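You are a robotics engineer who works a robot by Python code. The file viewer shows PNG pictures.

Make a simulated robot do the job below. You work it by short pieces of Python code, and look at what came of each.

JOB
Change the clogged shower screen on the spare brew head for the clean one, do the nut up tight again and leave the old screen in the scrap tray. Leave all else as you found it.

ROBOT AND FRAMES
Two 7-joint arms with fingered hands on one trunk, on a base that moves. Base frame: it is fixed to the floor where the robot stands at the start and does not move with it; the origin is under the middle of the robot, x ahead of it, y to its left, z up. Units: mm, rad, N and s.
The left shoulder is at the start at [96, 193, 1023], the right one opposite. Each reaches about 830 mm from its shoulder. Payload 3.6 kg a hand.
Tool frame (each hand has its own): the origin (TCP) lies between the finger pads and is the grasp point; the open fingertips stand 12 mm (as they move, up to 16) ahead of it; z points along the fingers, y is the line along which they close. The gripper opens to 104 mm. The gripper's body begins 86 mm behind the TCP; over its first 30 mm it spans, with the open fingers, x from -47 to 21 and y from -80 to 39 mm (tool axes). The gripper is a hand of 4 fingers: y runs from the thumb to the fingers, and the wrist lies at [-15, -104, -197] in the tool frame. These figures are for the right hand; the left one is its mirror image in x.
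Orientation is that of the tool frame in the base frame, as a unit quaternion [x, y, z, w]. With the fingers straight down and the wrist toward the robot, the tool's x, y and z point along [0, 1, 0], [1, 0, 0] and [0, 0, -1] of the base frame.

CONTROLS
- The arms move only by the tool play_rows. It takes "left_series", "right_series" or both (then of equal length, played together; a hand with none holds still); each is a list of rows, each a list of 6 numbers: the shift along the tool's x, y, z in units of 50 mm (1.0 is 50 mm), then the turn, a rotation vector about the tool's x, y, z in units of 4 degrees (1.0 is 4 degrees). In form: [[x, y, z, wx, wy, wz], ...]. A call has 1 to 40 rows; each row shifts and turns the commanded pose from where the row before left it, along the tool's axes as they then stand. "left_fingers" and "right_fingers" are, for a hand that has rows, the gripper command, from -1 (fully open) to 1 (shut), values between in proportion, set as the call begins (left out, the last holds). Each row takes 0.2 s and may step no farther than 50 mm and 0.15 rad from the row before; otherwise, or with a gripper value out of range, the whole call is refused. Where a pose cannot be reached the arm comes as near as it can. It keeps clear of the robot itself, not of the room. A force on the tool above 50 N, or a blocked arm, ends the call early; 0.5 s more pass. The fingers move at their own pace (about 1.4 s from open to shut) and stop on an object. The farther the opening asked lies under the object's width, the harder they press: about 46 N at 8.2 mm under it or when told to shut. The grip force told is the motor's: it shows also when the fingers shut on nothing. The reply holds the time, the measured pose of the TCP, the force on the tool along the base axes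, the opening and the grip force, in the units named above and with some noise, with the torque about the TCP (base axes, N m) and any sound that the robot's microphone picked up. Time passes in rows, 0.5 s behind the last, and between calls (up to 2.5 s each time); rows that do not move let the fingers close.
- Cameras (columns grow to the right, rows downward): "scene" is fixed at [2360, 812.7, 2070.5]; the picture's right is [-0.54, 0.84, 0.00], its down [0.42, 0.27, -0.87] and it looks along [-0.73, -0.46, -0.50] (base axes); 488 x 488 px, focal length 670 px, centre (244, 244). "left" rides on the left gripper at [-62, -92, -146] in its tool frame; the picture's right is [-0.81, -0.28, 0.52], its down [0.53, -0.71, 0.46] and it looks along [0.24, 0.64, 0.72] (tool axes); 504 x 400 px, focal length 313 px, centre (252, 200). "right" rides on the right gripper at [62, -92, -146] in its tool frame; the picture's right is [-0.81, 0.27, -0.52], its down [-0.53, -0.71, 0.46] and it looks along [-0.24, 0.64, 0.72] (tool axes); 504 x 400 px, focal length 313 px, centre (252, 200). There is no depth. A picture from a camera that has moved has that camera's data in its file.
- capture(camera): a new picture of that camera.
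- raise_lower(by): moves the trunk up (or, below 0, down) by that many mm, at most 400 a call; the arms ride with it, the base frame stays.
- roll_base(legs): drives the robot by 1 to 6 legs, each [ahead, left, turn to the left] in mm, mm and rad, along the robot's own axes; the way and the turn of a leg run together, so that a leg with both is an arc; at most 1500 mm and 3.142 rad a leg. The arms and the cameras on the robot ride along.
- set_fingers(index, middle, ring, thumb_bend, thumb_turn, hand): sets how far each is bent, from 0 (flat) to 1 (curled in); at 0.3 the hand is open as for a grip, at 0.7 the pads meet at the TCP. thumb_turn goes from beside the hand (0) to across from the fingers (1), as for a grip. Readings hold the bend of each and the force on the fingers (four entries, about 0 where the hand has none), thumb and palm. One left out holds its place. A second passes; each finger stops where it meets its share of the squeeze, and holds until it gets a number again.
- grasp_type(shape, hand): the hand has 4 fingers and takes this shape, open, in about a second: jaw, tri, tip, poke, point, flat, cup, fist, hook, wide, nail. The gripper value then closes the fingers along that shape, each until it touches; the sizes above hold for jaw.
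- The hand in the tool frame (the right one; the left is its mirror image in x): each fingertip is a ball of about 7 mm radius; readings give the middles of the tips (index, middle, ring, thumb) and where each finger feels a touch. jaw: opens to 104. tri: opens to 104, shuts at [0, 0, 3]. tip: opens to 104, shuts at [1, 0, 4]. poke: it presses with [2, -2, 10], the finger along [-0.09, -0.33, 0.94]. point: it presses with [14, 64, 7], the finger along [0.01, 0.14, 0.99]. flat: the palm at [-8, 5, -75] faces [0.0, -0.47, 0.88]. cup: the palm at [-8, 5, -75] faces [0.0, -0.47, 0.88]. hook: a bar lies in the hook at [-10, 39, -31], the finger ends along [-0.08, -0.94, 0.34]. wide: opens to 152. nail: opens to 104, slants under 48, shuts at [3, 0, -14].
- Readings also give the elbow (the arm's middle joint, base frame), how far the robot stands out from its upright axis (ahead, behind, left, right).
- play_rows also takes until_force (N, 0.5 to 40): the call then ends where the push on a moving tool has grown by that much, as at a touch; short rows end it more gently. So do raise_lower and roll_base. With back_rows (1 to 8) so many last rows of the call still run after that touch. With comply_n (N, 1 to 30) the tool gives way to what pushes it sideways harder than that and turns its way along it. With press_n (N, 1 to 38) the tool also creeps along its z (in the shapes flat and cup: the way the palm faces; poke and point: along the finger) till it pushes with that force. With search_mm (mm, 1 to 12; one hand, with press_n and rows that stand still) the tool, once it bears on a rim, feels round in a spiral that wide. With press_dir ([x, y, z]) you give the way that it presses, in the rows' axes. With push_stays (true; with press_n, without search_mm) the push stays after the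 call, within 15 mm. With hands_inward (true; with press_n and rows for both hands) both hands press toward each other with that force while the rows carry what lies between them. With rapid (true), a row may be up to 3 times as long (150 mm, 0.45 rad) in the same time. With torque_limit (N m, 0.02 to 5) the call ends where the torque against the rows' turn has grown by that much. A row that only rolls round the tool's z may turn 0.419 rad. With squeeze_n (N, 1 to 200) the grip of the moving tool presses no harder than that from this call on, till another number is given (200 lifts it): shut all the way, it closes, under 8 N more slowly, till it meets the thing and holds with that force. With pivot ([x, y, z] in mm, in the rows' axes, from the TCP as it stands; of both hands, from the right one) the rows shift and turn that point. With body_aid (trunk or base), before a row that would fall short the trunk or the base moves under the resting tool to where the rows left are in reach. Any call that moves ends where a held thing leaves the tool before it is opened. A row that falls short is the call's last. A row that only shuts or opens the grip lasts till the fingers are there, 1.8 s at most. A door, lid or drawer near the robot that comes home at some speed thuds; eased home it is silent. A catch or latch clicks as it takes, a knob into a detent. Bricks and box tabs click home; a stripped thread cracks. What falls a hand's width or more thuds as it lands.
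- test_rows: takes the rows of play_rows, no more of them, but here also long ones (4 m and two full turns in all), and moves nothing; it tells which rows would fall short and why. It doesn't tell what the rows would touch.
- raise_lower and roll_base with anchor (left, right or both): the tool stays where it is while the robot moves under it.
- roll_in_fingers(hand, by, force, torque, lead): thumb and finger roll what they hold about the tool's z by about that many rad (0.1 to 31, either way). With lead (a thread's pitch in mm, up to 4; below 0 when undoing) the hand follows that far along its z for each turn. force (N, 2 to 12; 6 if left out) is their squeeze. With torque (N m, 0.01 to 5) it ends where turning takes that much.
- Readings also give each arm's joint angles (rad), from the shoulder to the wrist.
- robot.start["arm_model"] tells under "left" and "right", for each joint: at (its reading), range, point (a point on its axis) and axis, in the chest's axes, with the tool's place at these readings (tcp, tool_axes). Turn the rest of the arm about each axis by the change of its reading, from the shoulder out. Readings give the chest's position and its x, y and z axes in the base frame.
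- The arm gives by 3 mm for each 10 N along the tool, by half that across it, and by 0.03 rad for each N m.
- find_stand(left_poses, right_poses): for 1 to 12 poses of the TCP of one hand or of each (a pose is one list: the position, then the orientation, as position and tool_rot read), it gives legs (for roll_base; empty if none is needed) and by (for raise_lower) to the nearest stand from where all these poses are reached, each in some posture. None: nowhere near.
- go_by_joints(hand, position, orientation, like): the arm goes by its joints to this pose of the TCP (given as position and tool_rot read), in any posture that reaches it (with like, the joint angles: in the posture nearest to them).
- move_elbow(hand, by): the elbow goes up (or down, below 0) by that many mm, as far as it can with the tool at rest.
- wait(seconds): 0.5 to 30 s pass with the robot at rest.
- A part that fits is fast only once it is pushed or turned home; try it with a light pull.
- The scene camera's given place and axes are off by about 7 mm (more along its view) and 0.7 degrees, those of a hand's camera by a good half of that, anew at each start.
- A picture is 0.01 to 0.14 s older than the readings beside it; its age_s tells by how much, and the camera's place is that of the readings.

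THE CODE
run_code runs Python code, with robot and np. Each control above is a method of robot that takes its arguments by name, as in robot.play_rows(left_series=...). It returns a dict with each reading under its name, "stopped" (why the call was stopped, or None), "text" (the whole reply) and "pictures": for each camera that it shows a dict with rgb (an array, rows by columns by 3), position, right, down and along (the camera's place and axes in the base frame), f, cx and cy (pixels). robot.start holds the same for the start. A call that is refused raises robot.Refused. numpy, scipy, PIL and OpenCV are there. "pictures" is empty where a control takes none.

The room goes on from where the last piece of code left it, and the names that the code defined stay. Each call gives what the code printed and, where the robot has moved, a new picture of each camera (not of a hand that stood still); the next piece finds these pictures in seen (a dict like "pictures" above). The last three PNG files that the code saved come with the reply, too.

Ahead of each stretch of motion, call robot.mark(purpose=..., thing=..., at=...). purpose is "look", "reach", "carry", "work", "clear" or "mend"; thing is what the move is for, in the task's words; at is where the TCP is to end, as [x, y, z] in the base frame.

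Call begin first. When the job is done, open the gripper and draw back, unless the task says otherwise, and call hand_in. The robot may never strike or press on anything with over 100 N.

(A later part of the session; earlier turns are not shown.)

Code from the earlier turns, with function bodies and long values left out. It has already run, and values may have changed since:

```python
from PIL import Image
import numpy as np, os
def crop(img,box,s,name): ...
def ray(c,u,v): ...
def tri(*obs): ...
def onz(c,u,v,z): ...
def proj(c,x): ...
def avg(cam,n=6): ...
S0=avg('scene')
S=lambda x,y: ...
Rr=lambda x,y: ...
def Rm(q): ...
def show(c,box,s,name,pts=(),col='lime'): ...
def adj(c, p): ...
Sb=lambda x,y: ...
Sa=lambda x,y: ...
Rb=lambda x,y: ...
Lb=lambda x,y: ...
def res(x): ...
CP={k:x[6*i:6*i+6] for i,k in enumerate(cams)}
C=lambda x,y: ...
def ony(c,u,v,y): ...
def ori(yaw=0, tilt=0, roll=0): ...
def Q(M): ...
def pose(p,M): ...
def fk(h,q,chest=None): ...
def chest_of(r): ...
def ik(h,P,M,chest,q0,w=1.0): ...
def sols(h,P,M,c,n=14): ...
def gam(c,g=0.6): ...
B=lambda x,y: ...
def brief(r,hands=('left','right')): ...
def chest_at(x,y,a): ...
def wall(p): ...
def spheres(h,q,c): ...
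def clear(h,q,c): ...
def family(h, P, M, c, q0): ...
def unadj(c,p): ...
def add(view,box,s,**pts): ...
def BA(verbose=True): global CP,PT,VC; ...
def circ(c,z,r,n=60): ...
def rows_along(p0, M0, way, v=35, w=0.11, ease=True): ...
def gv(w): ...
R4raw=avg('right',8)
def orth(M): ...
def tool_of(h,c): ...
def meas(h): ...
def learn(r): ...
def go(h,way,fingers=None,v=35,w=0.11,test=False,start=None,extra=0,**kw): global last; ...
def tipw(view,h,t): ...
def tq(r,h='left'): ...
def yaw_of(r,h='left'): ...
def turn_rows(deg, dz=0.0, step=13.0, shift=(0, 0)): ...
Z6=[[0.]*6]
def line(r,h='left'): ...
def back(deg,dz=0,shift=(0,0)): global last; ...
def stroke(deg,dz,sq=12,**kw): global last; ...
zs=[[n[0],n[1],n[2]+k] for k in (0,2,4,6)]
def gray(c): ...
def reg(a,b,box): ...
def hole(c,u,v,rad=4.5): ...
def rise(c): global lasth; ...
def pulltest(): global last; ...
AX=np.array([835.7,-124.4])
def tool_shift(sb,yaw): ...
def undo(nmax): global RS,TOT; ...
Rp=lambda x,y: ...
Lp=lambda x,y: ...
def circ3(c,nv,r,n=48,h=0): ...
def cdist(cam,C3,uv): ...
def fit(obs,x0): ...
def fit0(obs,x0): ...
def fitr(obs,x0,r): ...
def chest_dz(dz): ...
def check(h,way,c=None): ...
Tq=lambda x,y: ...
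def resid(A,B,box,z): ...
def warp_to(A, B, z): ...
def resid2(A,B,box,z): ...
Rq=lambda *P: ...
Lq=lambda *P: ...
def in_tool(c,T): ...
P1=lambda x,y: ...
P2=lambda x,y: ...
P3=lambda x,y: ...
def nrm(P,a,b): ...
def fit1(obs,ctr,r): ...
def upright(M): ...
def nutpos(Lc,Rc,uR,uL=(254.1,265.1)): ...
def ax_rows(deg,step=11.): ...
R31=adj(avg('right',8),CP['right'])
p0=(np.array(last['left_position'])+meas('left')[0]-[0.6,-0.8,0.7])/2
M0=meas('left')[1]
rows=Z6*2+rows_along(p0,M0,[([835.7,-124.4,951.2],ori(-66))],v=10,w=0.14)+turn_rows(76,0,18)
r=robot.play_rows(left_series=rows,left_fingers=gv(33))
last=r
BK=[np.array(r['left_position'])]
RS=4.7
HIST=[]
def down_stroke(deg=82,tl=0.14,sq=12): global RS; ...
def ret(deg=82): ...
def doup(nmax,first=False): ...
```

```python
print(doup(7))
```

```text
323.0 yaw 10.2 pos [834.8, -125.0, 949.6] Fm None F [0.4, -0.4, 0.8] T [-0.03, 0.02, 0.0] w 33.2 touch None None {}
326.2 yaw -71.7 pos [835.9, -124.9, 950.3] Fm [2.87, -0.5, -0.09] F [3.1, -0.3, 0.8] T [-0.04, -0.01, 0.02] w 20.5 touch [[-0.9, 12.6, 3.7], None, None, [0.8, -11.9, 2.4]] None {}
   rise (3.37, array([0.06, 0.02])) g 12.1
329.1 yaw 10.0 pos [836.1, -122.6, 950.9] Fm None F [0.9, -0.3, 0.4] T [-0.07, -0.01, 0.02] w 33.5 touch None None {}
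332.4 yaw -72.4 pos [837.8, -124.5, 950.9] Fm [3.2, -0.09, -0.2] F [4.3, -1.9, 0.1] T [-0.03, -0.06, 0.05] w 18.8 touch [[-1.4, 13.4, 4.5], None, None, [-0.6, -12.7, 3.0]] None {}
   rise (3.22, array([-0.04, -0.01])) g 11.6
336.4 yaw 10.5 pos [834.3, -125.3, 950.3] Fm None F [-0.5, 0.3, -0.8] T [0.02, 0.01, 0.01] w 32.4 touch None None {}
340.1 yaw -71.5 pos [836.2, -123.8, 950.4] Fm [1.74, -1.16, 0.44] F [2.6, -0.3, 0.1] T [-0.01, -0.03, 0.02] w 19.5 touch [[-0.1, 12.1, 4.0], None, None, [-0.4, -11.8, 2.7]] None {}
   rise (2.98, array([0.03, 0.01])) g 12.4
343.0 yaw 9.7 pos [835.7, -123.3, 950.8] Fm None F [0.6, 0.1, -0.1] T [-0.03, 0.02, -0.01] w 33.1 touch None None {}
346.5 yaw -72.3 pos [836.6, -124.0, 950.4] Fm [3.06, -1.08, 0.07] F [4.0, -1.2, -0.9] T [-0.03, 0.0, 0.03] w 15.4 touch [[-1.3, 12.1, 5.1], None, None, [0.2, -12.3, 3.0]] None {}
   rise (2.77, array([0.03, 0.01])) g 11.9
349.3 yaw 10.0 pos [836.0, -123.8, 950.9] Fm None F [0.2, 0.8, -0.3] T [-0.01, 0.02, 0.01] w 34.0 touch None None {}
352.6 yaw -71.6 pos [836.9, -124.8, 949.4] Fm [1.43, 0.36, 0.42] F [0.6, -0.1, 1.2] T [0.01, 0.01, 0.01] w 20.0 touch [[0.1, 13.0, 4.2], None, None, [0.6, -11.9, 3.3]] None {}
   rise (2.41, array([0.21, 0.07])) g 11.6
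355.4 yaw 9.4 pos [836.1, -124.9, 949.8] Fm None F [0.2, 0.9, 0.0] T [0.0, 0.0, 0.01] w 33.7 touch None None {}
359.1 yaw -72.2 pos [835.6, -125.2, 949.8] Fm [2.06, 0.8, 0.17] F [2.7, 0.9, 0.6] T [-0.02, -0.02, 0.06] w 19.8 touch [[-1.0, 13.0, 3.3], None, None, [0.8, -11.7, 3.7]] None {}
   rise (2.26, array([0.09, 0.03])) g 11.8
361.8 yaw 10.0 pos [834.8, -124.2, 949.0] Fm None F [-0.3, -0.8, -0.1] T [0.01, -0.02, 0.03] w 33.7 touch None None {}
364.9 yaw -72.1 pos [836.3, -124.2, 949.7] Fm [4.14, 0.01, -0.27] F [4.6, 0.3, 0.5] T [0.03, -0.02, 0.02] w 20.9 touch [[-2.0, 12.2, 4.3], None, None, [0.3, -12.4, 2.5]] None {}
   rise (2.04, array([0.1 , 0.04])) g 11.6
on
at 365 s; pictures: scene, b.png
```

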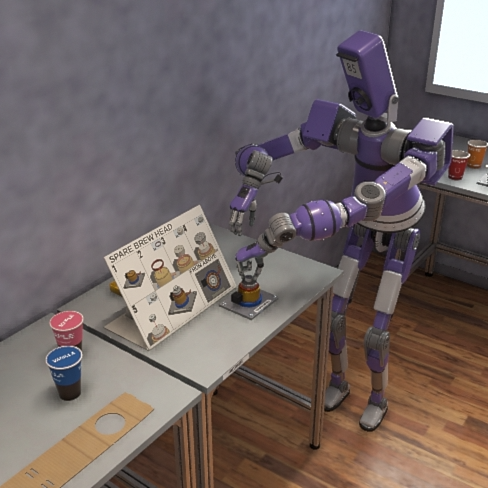

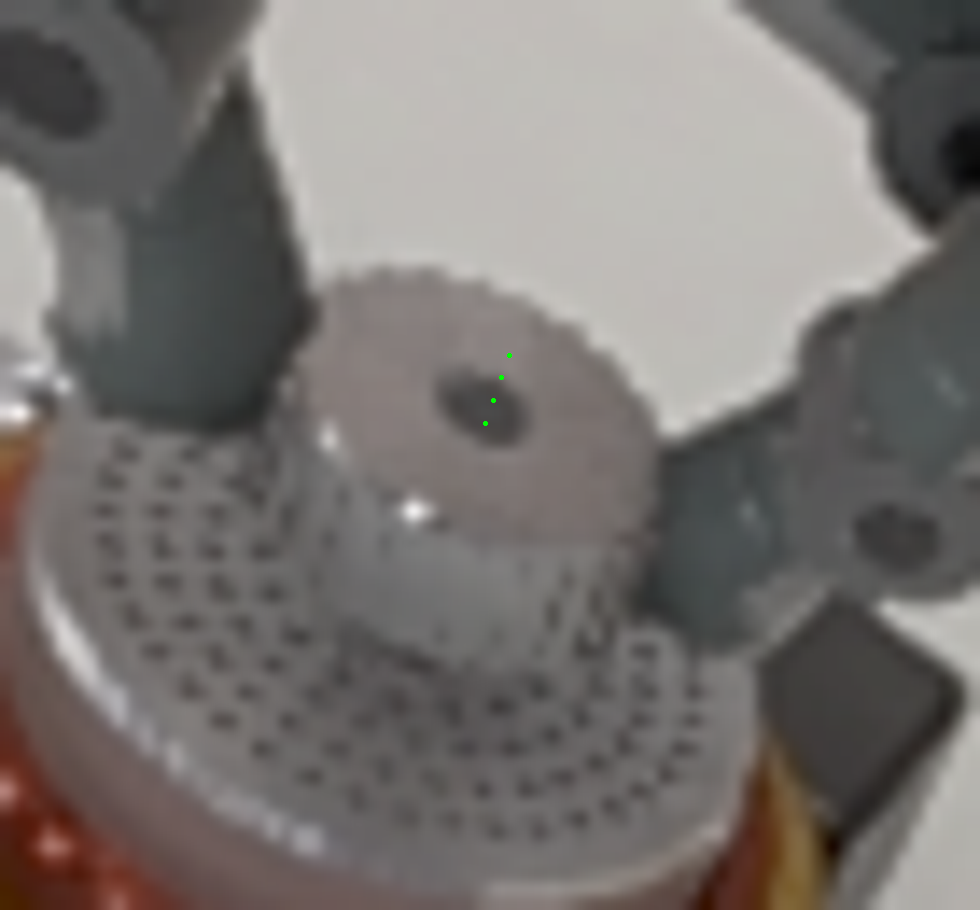

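```python
AX=np.array([836.4,-124.4])
def ret(deg=82):
    e=(AX-np.mean(BK[-2:],0)[:2])*0.3
    dz=np.clip(0.35*((945.9+RS+0.23)-BK[-1][2]),-0.8,0.8)
    r=back(deg,dz,tool_shift(e,yaw_of(last)));BK.append(np.array(r['left_position']))
print(doup(8))
```

```text
368.6 yaw 10.0 pos [835.6, -122.1, 949.1] Fm None F [0.2, 0.0, -0.7] T [0.02, -0.05, -0.01] w 33.6 touch None None {}
372.2 yaw -71.8 pos [838.8, -124.2, 948.7] Fm [4.23, -0.27, -0.24] F [4.2, 0.1, -0.1] T [0.02, -0.04, 0.02] w 17.3 touch [[-2.3, 12.0, 4.9], None, None, [-1.1, -13.2, 3.5]] None {}
   rise (1.91, array([0.11, 0.04])) g 12.4
375.9 yaw 9.8 pos [837.4, -124.2, 949.4] Fm None F [0.2, 0.3, 0.4] T [0.0, 0.0, -0.01] w 34.5 touch None None {}
379.4 yaw -72.2 pos [836.7, -125.3, 947.6] Fm [1.1, -1.67, 0.49] F [2.2, -2.0, 0.9] T [-0.05, -0.02, 0.02] w 20.3 touch [[-0.3, 12.3, 4.3], None, None, [-0.4, -11.4, 2.7]] None {}
   rise (1.54, array([0.03, 0.01])) g 12.0
382.1 yaw 9.8 pos [834.4, -124.1, 948.9] Fm None F [-1.3, 0.5, 0.8] T [0.01, 0.01, 0.0] w 31.3 touch None None {}
385.7 yaw -72.3 pos [836.6, -125.6, 947.5] Fm [2.2, -1.7, -0.46] F [2.0, -2.4, 0.9] T [-0.01, -0.05, 0.05] w 17.4 touch [[0.6, 12.3, 4.6], None, None, [0.2, -12.2, 3.2]] None {}
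   rise (1.42, array([0.04, 0.01])) g 11.9
388.4 yaw 10.3 pos [836.5, -124.0, 948.2] Fm None F [-0.8, -0.5, -0.4] T [-0.01, -0.01, 0.0] w 35.5 touch None None {}
392.1 yaw -72.2 pos [836.4, -124.5, 947.7] Fm [0.72, -0.54, 0.74] F [0.1, -1.8, 0.3] T [-0.04, -0.02, 0.06] w 21.8 touch [[-0.7, 12.2, 4.2], None, None, [0.3, -12.0, 1.7]] None {}
   rise (0.97, array([0.24, 0.08])) g 11.9
394.8 yaw 10.6 pos [836.8, -125.0, 946.6] Fm None F [-0.5, 0.8, -0.7] T [0.05, 0.01, -0.02] w 31.3 touch None None {}
398.2 yaw -71.5 pos [836.4, -125.2, 947.2] Fm [-0.83, 0.27, 0.58] F [-1.0, -0.4, -0.2] T [-0.02, 0.01, 0.01] w 19.2 touch [[-1.6, 12.1, 4.0], None, None, [0.3, -12.8, 3.2]] None {}
   rise (0.82, array([0.17, 0.06])) g 12.2
400.9 yaw 9.7 pos [835.9, -125.6, 947.5] Fm None F [0.0, -0.2, -1.4] T [0.0, -0.01, 0.0] w 33.5 touch None None {}
404.3 yaw -71.9 pos [835.9, -125.4, 947.5] Fm [-0.58, -1.31, -0.27] F [0.3, -1.6, -0.3] T [-0.01, -0.01, 0.02] w 21.2 touch [[-0.3, 12.0, 4.2], None, None, [-0.9, -12.0, 2.4]] None {}
   rise (0.66, array([0.21, 0.07])) g 12.2
407.0 yaw 9.7 pos [836.6, -124.1, 946.6] Fm None F [0.5, 0.7, -0.4] T [-0.02, 0.0, 0.02] w 32.6 touch None None {}
410.8 yaw -72.4 pos [836.4, -126.1, 947.3] Fm [1.31, -1.03, -0.16] F [1.9, -1.7, 0.2] T [-0.01, -0.03, 0.04] w 17.8 touch [[-0.8, 11.0, 4.5], None, None, [-0.9, -12.6, 2.7]] None {}
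   rise (0.42, array([0.01, 0.  ])) g 11.3
check
at 411 s; pictures: scene, left, b.png
```

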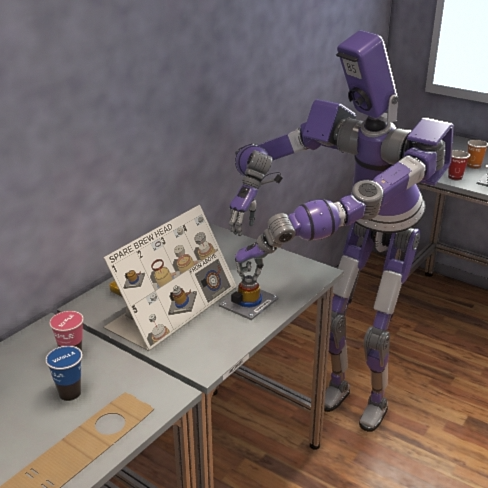

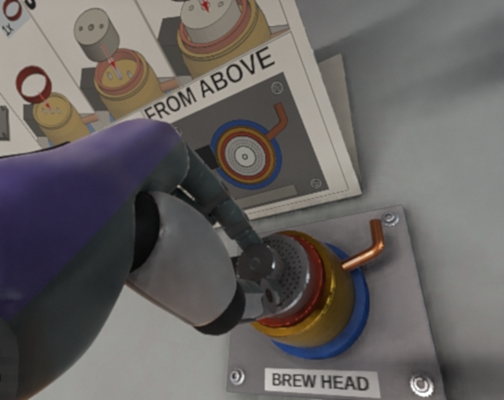

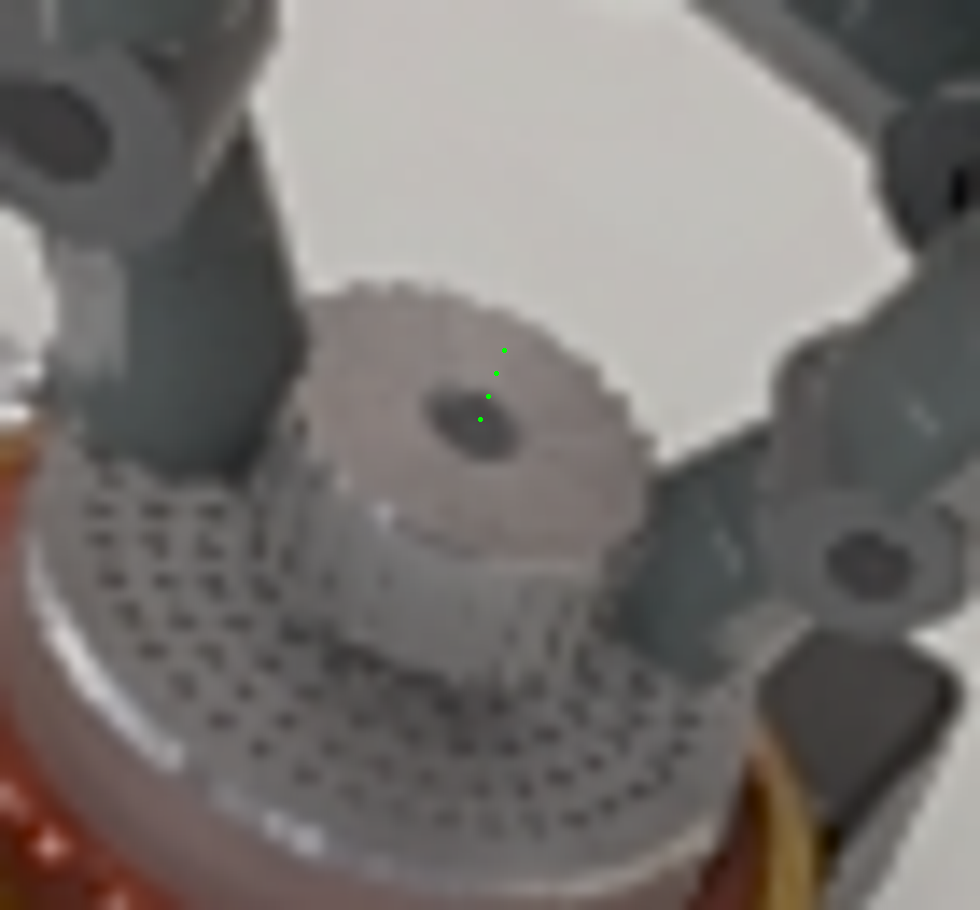

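```python
def firm(deg,tl,sq=25,step=8):
    global last,RS
    r=robot.play_rows(left_series=Z6*3,left_fingers=1,squeeze_n=sq);line(r);print('   g',r['left_grasp_force'])
    r=robot.play_rows(left_series=turn_rows(-deg,-0.2*deg/82,step)+Z6*2,torque_limit=tl);line(r);last=r
    c=adj(avg('right',6),CP['right']);print('   g',r['left_grasp_force'],'tips',r['left_fingertips'][0],r['left_fingertips'][3])
    if yaw_of(r)<-35:
        rs=rise(c);RS=rs[0];print('   rise',rs)
    show(gam(c,.7),(110,45,180,110),14,'b.png',zs);return r
ret(10-yaw_of(last));r=firm(82,0.2)
```

```text
413.6 yaw 10.3 pos [835.9, -125.3, 946.7] Fm None F [-0.2, -1.4, -0.2] T [-0.02, -0.02, 0.02] w 34.2 touch None None {}
415.4 yaw 10.1 pos [835.4, -125.8, 946.3] Fm [0.35, -0.21, 0.15] F [0.8, 0.2, 0.6] T [0.01, 0.0, -0.05] w 17.6 touch [[-0.8, 11.2, 4.2], None, None, [1.3, -13.6, 3.4]] None {}
   g 24.6
419.4 yaw -71.7 pos [837.1, -124.5, 945.3] Fm [0.79, -0.81, -0.18] F [1.7, -2.0, -2.3] T [-0.01, -0.02, 0.04] w 17.3 touch [[-0.8, 12.5, 4.7], None, None, [-1.0, -11.8, 3.6]] None {}
   g 24.9 tips [-1.3, 15.6, 4.0] [-2.9, -17.2, 2.9]
   rise (0.37, array([0.07, 0.02]))
at 419 s; pictures: scene, b.png
```

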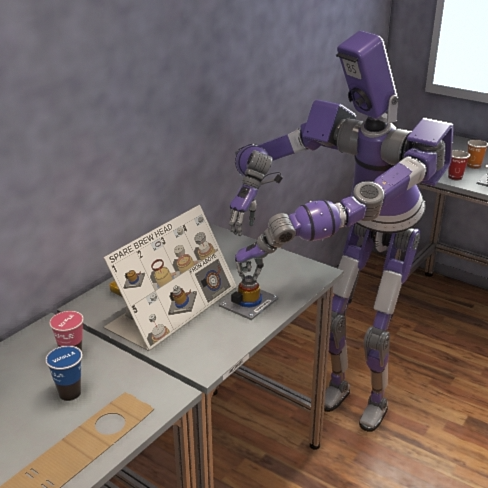

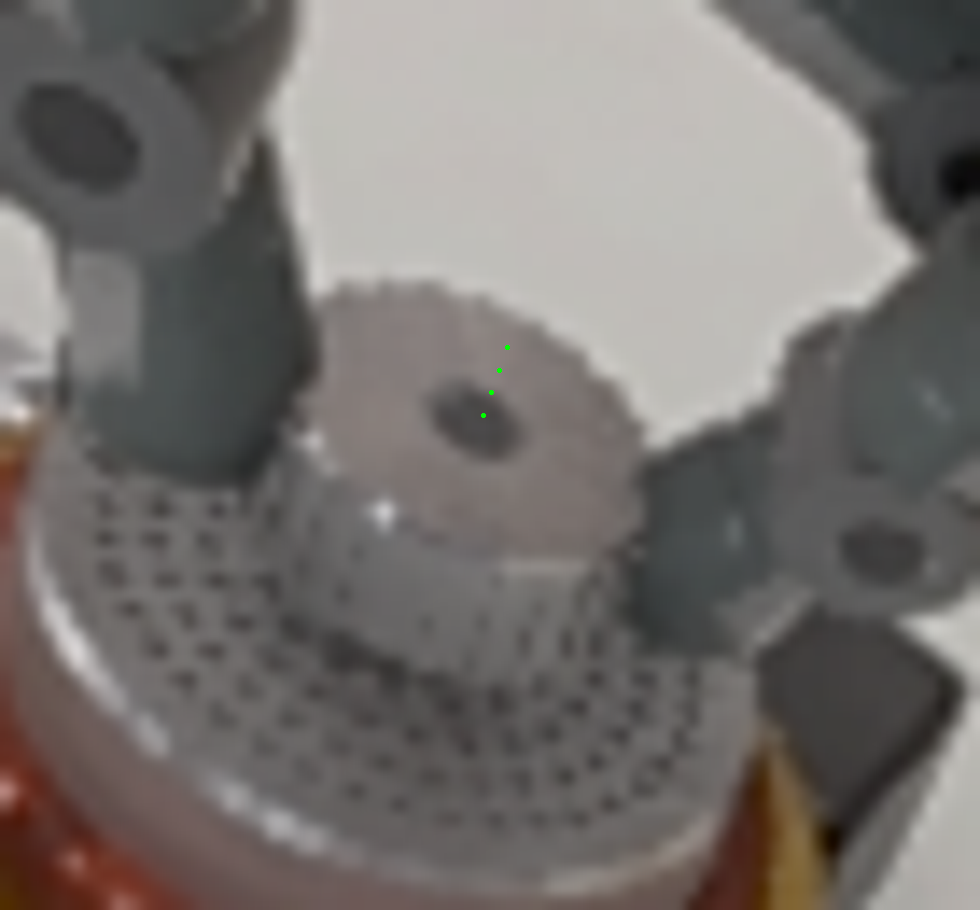

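```python
RS=0.25;ret(10-yaw_of(last));r=firm(82,0.2)
```

```text
422.7 yaw 10.0 pos [835.5, -122.3, 946.9] Fm None F [-0.2, -0.3, -0.3] T [0.02, 0.0, 0.02] w 33.7 touch None None {}
424.2 yaw 10.0 pos [836.0, -122.5, 946.8] Fm [0.79, 0.02, 0.17] F [1.6, 0.0, 0.3] T [-0.01, -0.04, 0.04] w 17.9 touch [[-0.7, 11.8, 4.1], None, None, [1.3, -13.2, 2.2]] None {}
   g 24.2
427.2 yaw -72.1 pos [836.3, -126.6, 947.1] Fm [3.14, -1.52, 0.27] F [3.2, -2.2, -0.7] T [-0.04, -0.03, 0.02] w 17.9 touch [[-1.3, 12.1, 3.9], None, None, [-0.3, -12.4, 1.8]] None {}
   g 24.7 tips [0.1, 14.1, 4.0] [0.3, -16.6, 2.4]
   rise (0.15, array([-0.01, -0.  ]))
at 427 s; pictures: scene, b.png
```

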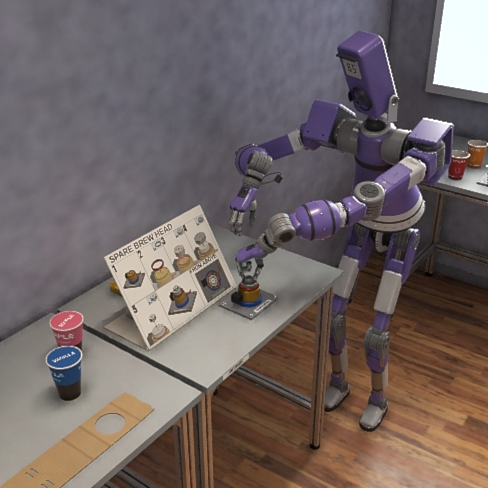

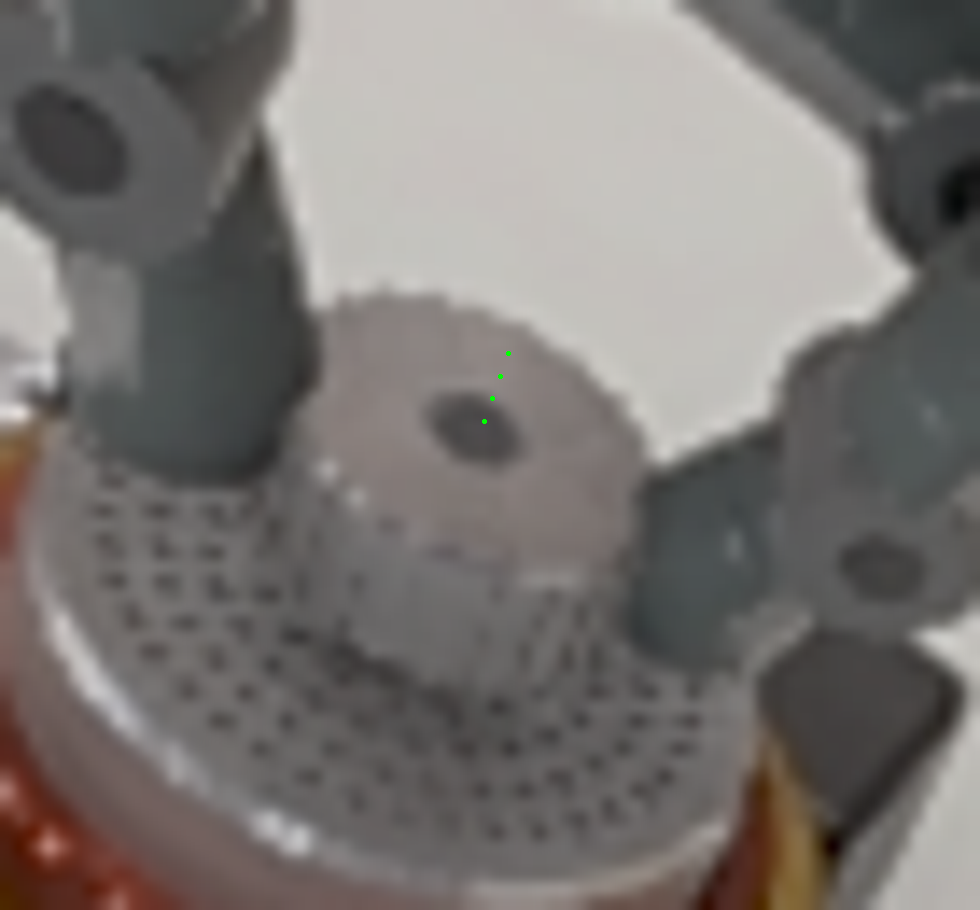

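```python
ret(10-yaw_of(last));r=firm(82,0.2)
```

```text
430.8 yaw 10.2 pos [836.7, -126.4, 947.1] Fm None F [0.5, 0.2, -0.1] T [0.01, -0.02, -0.03] w 35.3 touch None None {}
432.7 yaw 10.0 pos [836.3, -125.6, 946.5] Fm [0.91, 0.38, -0.07] F [3.2, 0.0, 0.2] T [-0.01, 0.0, 0.02] w 17.6 touch [[0.0, 11.6, 4.3], None, None, [0.3, -13.5, 1.8]] None {}
   g 24.5
436.8 yaw -71.7 pos [837.3, -126.3, 946.4] Fm [2.58, -0.27, 0.33] F [2.7, -0.4, 0.0] T [-0.03, -0.01, 0.18] w 16.6 touch [[-0.6, 11.6, 5.0], None, None, [-1.8, -12.8, 1.6]] None {}
   g 24.4 tips [-0.2, 15.1, 3.7] [-2.2, -17.7, 2.1]
   rise (-0.03, array([-0.05, -0.02]))
at 437 s; pictures: scene, b.png
```

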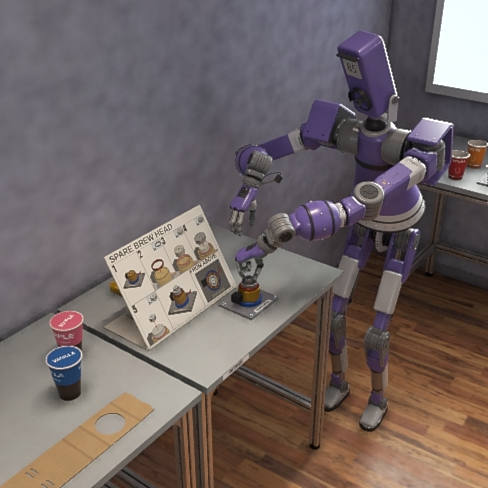

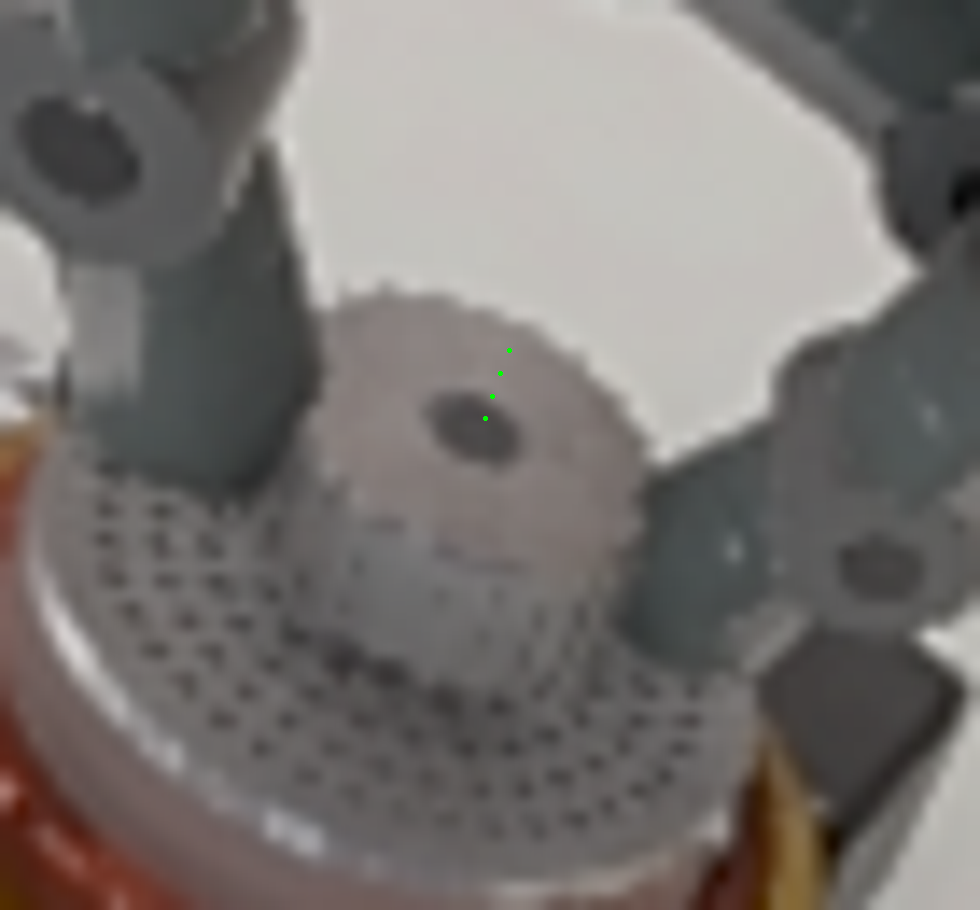

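```python
r=robot.wait(seconds=0.5);print(r['left_wrist_torque']);last=r
KA=avg('right',10)
RS=-0.1;ret(55)
KB=avg('right',10)
r=robot.play_rows(left_series=Z6*3,left_fingers=1,squeeze_n=32);line(r);print(r['left_grasp_force'])
T0=r['left_wrist_torque'][2];CUR=[]
for d in (12,6,5,5,5,5,5,5):
    r=robot.play_rows(left_series=turn_rows(-d,0,4),torque_limit=0.25);last=r;tq(r);CUR.append((yaw_of(r),r['left_wrist_torque'][2]))
    if r['stopped'] or CUR[-1][1]>0.24: break
print(r['text'])
```

```text
[-0.03, -0.02, 0.18]
439.8 yaw -16.8 pos [836.9, -125.0, 946.3] Fm None F [-0.4, 0.0, 0.2] T [0.02, 0.01, -0.02] w 31.7 touch None None {}
441.5 yaw -16.7 pos [835.3, -125.3, 946.6] Fm [0.4, 0.1, 0.11] F [0.9, -0.9, -0.1] T [0.0, -0.03, 0.02] w 16.5 touch [[0.2, 12.0, 4.1], None, None, [-0.1, -12.7, 1.4]] None {}
32.2
442.7 yaw -28.6 T [0.02, -0.04, 0.15] F [1.5, 2.1, -0.1] pos [837.4, -123.7, 945.9] w 16.6 tips [-0.2, 16.1, 4.5] [-4.2, -16.1, 2.3] None []
443.7 yaw -34.7 T [0.01, -0.02, 0.19] F [1.5, 4.0, -0.8] pos [837.8, -123.7, 945.9] w 16.3 tips [-0.2, 16.1, 4.5] [-4.8, -15.8, 2.1] None []
444.8 yaw -39.6 T [0.01, -0.03, 0.23] F [0.5, 1.4, 0.7] pos [837.3, -124.0, 946.1] w 16.3 tips [-0.2, 16.1, 4.5] [-2.8, -16.4, 2.3] None []
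445.8 yaw -44.5 T [0.01, -0.01, 0.25] F [-3.3, 3.2, -0.2] pos [836.0, -124.0, 946.8] w 16.1 tips [-0.2, 16.1, 4.5] [-2.8, -15.5, 2.4] None []
clock: 445.8
left_position: [836.0, -124.0, 946.8]
left_tool_rot: [0.922, 0.387, 0.001, -0.001]
left_contact_force: [-3.3, 3.2, -0.2]
left_wrist_torque: [0.01, -0.01, 0.25]
left_width: 16.1
left_grasp_force: 31.9
left_shape: tip
left_bend: [0.63, 1.0, 1.0, 0.62, 1.0]
left_finger forces: [28.7, 0.1, 0.1, 0.1, 32.3, 0.1]
left_fingertips: [[-0.2, 16.1, 4.5], [8.5, -2.6, -59.0], [25.6, -4.8, -65.2], [-2.8, -15.5, 2.4]]
left_touch: [[-0.6, 11.9, 3.7], -, -, [-0.9, -11.8, 1.9]]
left_joint angles: [1.693, 0.003, -1.571, 0.929, 1.203, -0.822, 0.321]
left_elbow: [596.1, 185.7, 1186.7]
right_position: [669.8, -244.8, 1015.7]
right_tool_rot: [0.736, 0.677, -0.002, -0.002]
right_contact_force: [0.0, -0.4, 0.5]
right_wrist_torque: [-0.01, -0.06, 0.0]
right_width: 60.7
right_grasp_force: 0.1
right_shape: tri
right_bend: [0.47, 0.47, 0.95, 0.47, 1.0]
right_finger forces: [0.0, 0.1, 0.0, 0.0, 0.0, 0.0]
right_fingertips: [[8.9, 36.5, 3.4], [-9.1, 37.2, 3.8], [-25.0, -6.7, -56.1], [-0.1, -38.5, 2.9]]
right_joint angles: [0.855, 1.045, -0.454, 2.22, 0.803, -1.489, 0.78]
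right_elbow: [350.6, -418.8, 1121.0]
left joints allow a turn about the tool's z of: [0.524, -1.047]
trunk travel left (down, up): [-478.0, 58.0]
robot x, y, heading: [235.9, 46.7, -0.078]
stands out: [668.0, 260.0, 260.0, 534.0]
chest position: [261.1, 45.2, 1257.5]
chest axes: [[0.9412, -0.0718, -0.3302], [0.0759, 0.9971, -0.0003], [0.3293, -0.0248, 0.9439]]
stops so far: 1
at 446 s; pictures: scene, left
```

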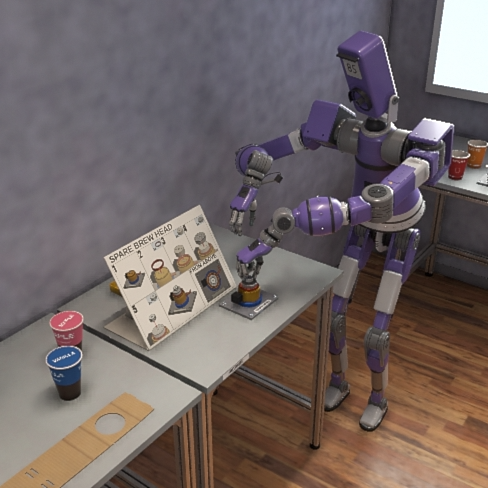

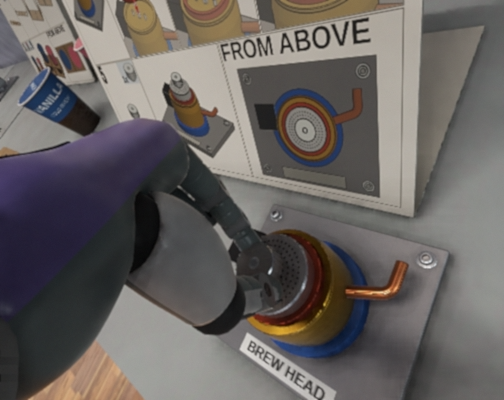

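```python
robot.mark(purpose='clear',thing='nut',at=[790.,10.,1020.])
r=robot.play_rows(left_series=Z6*2,left_fingers=gv(44));line(r);last=r
p0,M0=meas('left')
way=[(p0+[0,0,28],M0),([828,-95,1000],ori(-44)),([790,10,1020],ori(-42))]
go('left',way,v=28,start=(p0,M0),fingers=-1)
RF=adj(avg('right',10),CP['right']);LF=adj(avg('left',10),CP['left']);SF=avg('scene',8)
print(rise(RF))
im=np.hstack([gam(R4raw,.7)['rgb'][55:175,80:195],gam(RF,.7)['rgb'][55:175,81:196]]);Image.fromarray(im).resize((1380,720),Image.BICUBIC).save('a.png')
u,v=proj(LF,[836,-124,920]).astype(int);show(gam(LF,.7),(u-60,v-55,u+60,v+55),8,'b.png')
im=np.hstack([S0['rgb'][190:488,0:345],SF['rgb'][190:488,0:345]]);Image.fromarray(im).resize((1380,596),Image.BICUBIC).save('c.png')
```

```text
447.4 yaw -45.1 pos [837.4, -125.1, 946.6] Fm [-0.63, 0.98, -0.61] F [-0.8, 0.4, -0.4] T [0.01, -0.03, -0.01] w 43.6 touch None None {}
stopped: None clock 449.8
left pos [789.2, 10.7, 1018.9] yaw -42.2 z [-0.008 -0.006 -1.   ] F [-0.9, -0.3, 1.3] T [0.01, 0.01, -0.02] w 92.6 g 0.1
   q [1.812, 0.538, -1.552, 1.637, 1.178, -0.97, 0.545] elbow [584.2, 347.7, 1225.1] ff [0.0, 0.0, 0.0, 0.0, 0.0, 0.0] tips [[0.1, 58.2, 1.5], [9.1, -3.3, -47.0], [25.3, -7.4, -54.9], [0.0, -59.1, 2.0]]
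base [235.9, 46.7, -0.078] out [613.0, 260.0, 390.0, 535.0] chest [261.4, 44.7, 1257.2] [0.9409, -0.0716, -0.3312] [-478.0, 58.0]
left joints allow a turn about the tool's z of : [1.571, -2.443]
stops so far : 1
(-0.31, array([0.24, 0.08]))
at 465 s; pictures: scene, left, a.png, b.png, c.png
```

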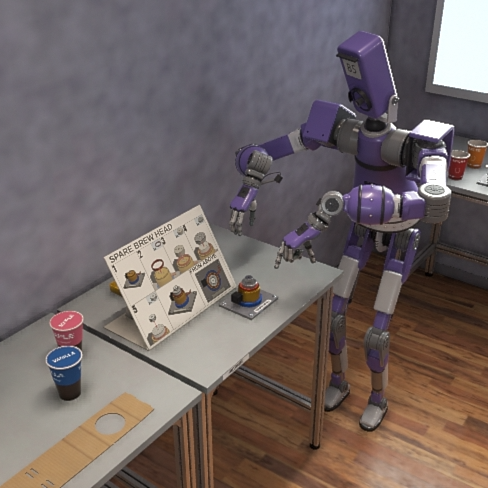

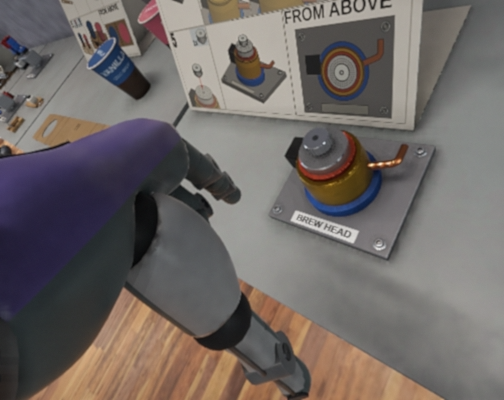

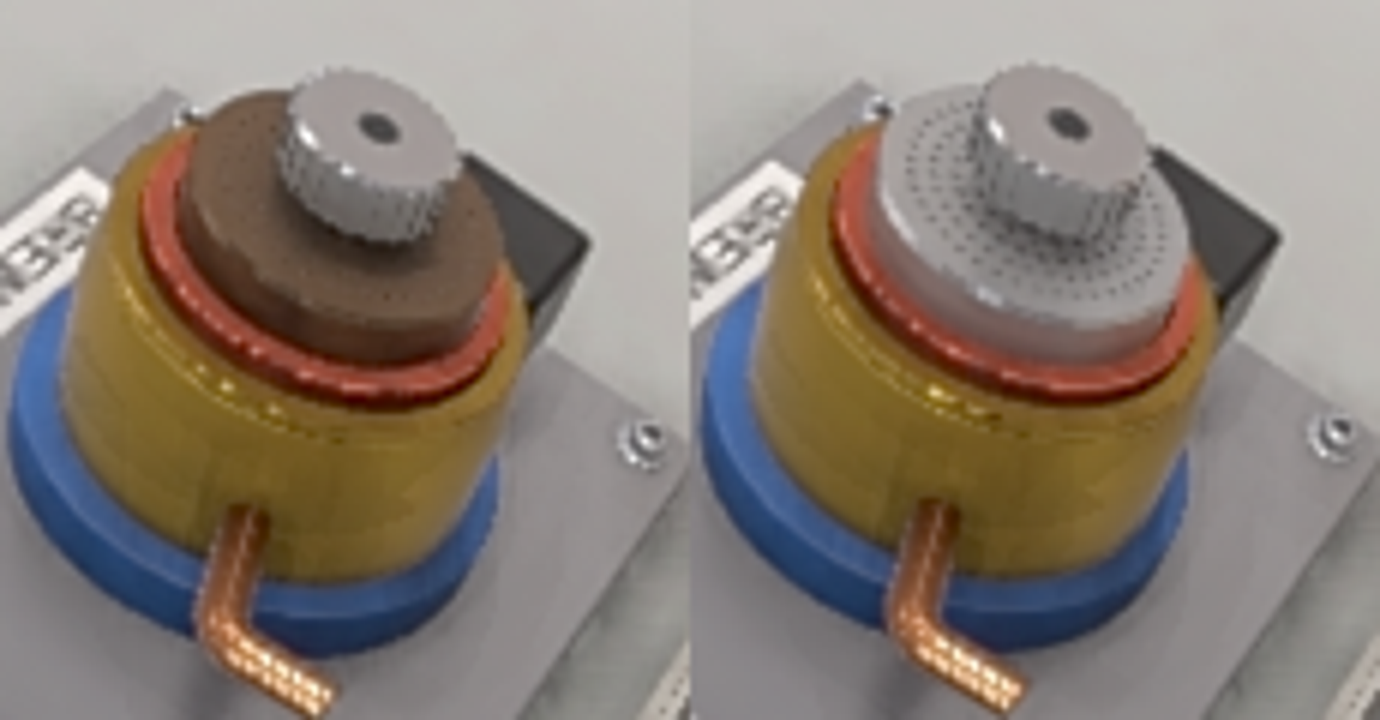

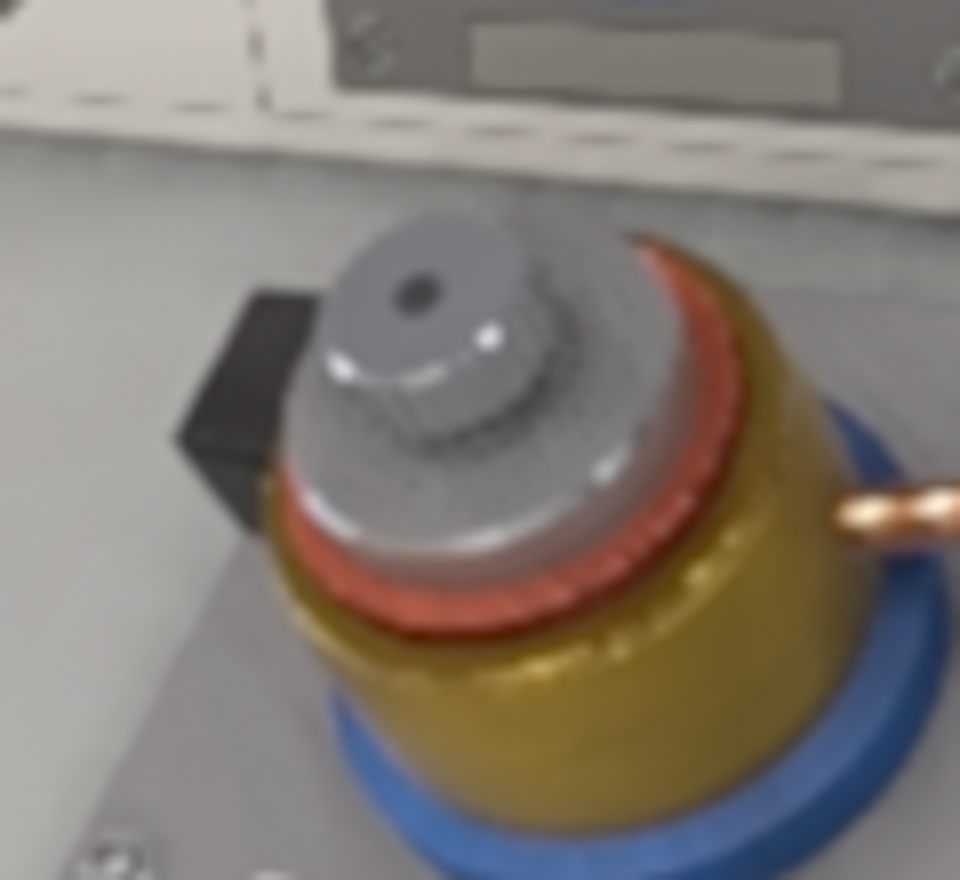

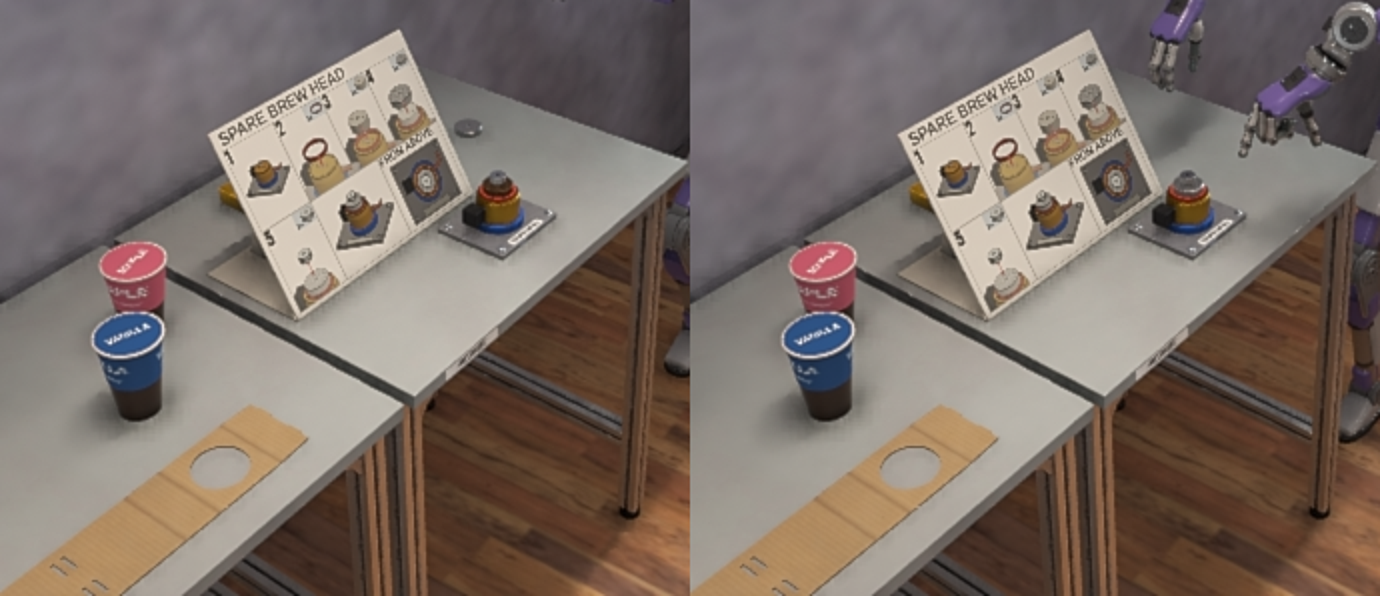

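Request:
hand_in()

```text
Handed in.
```

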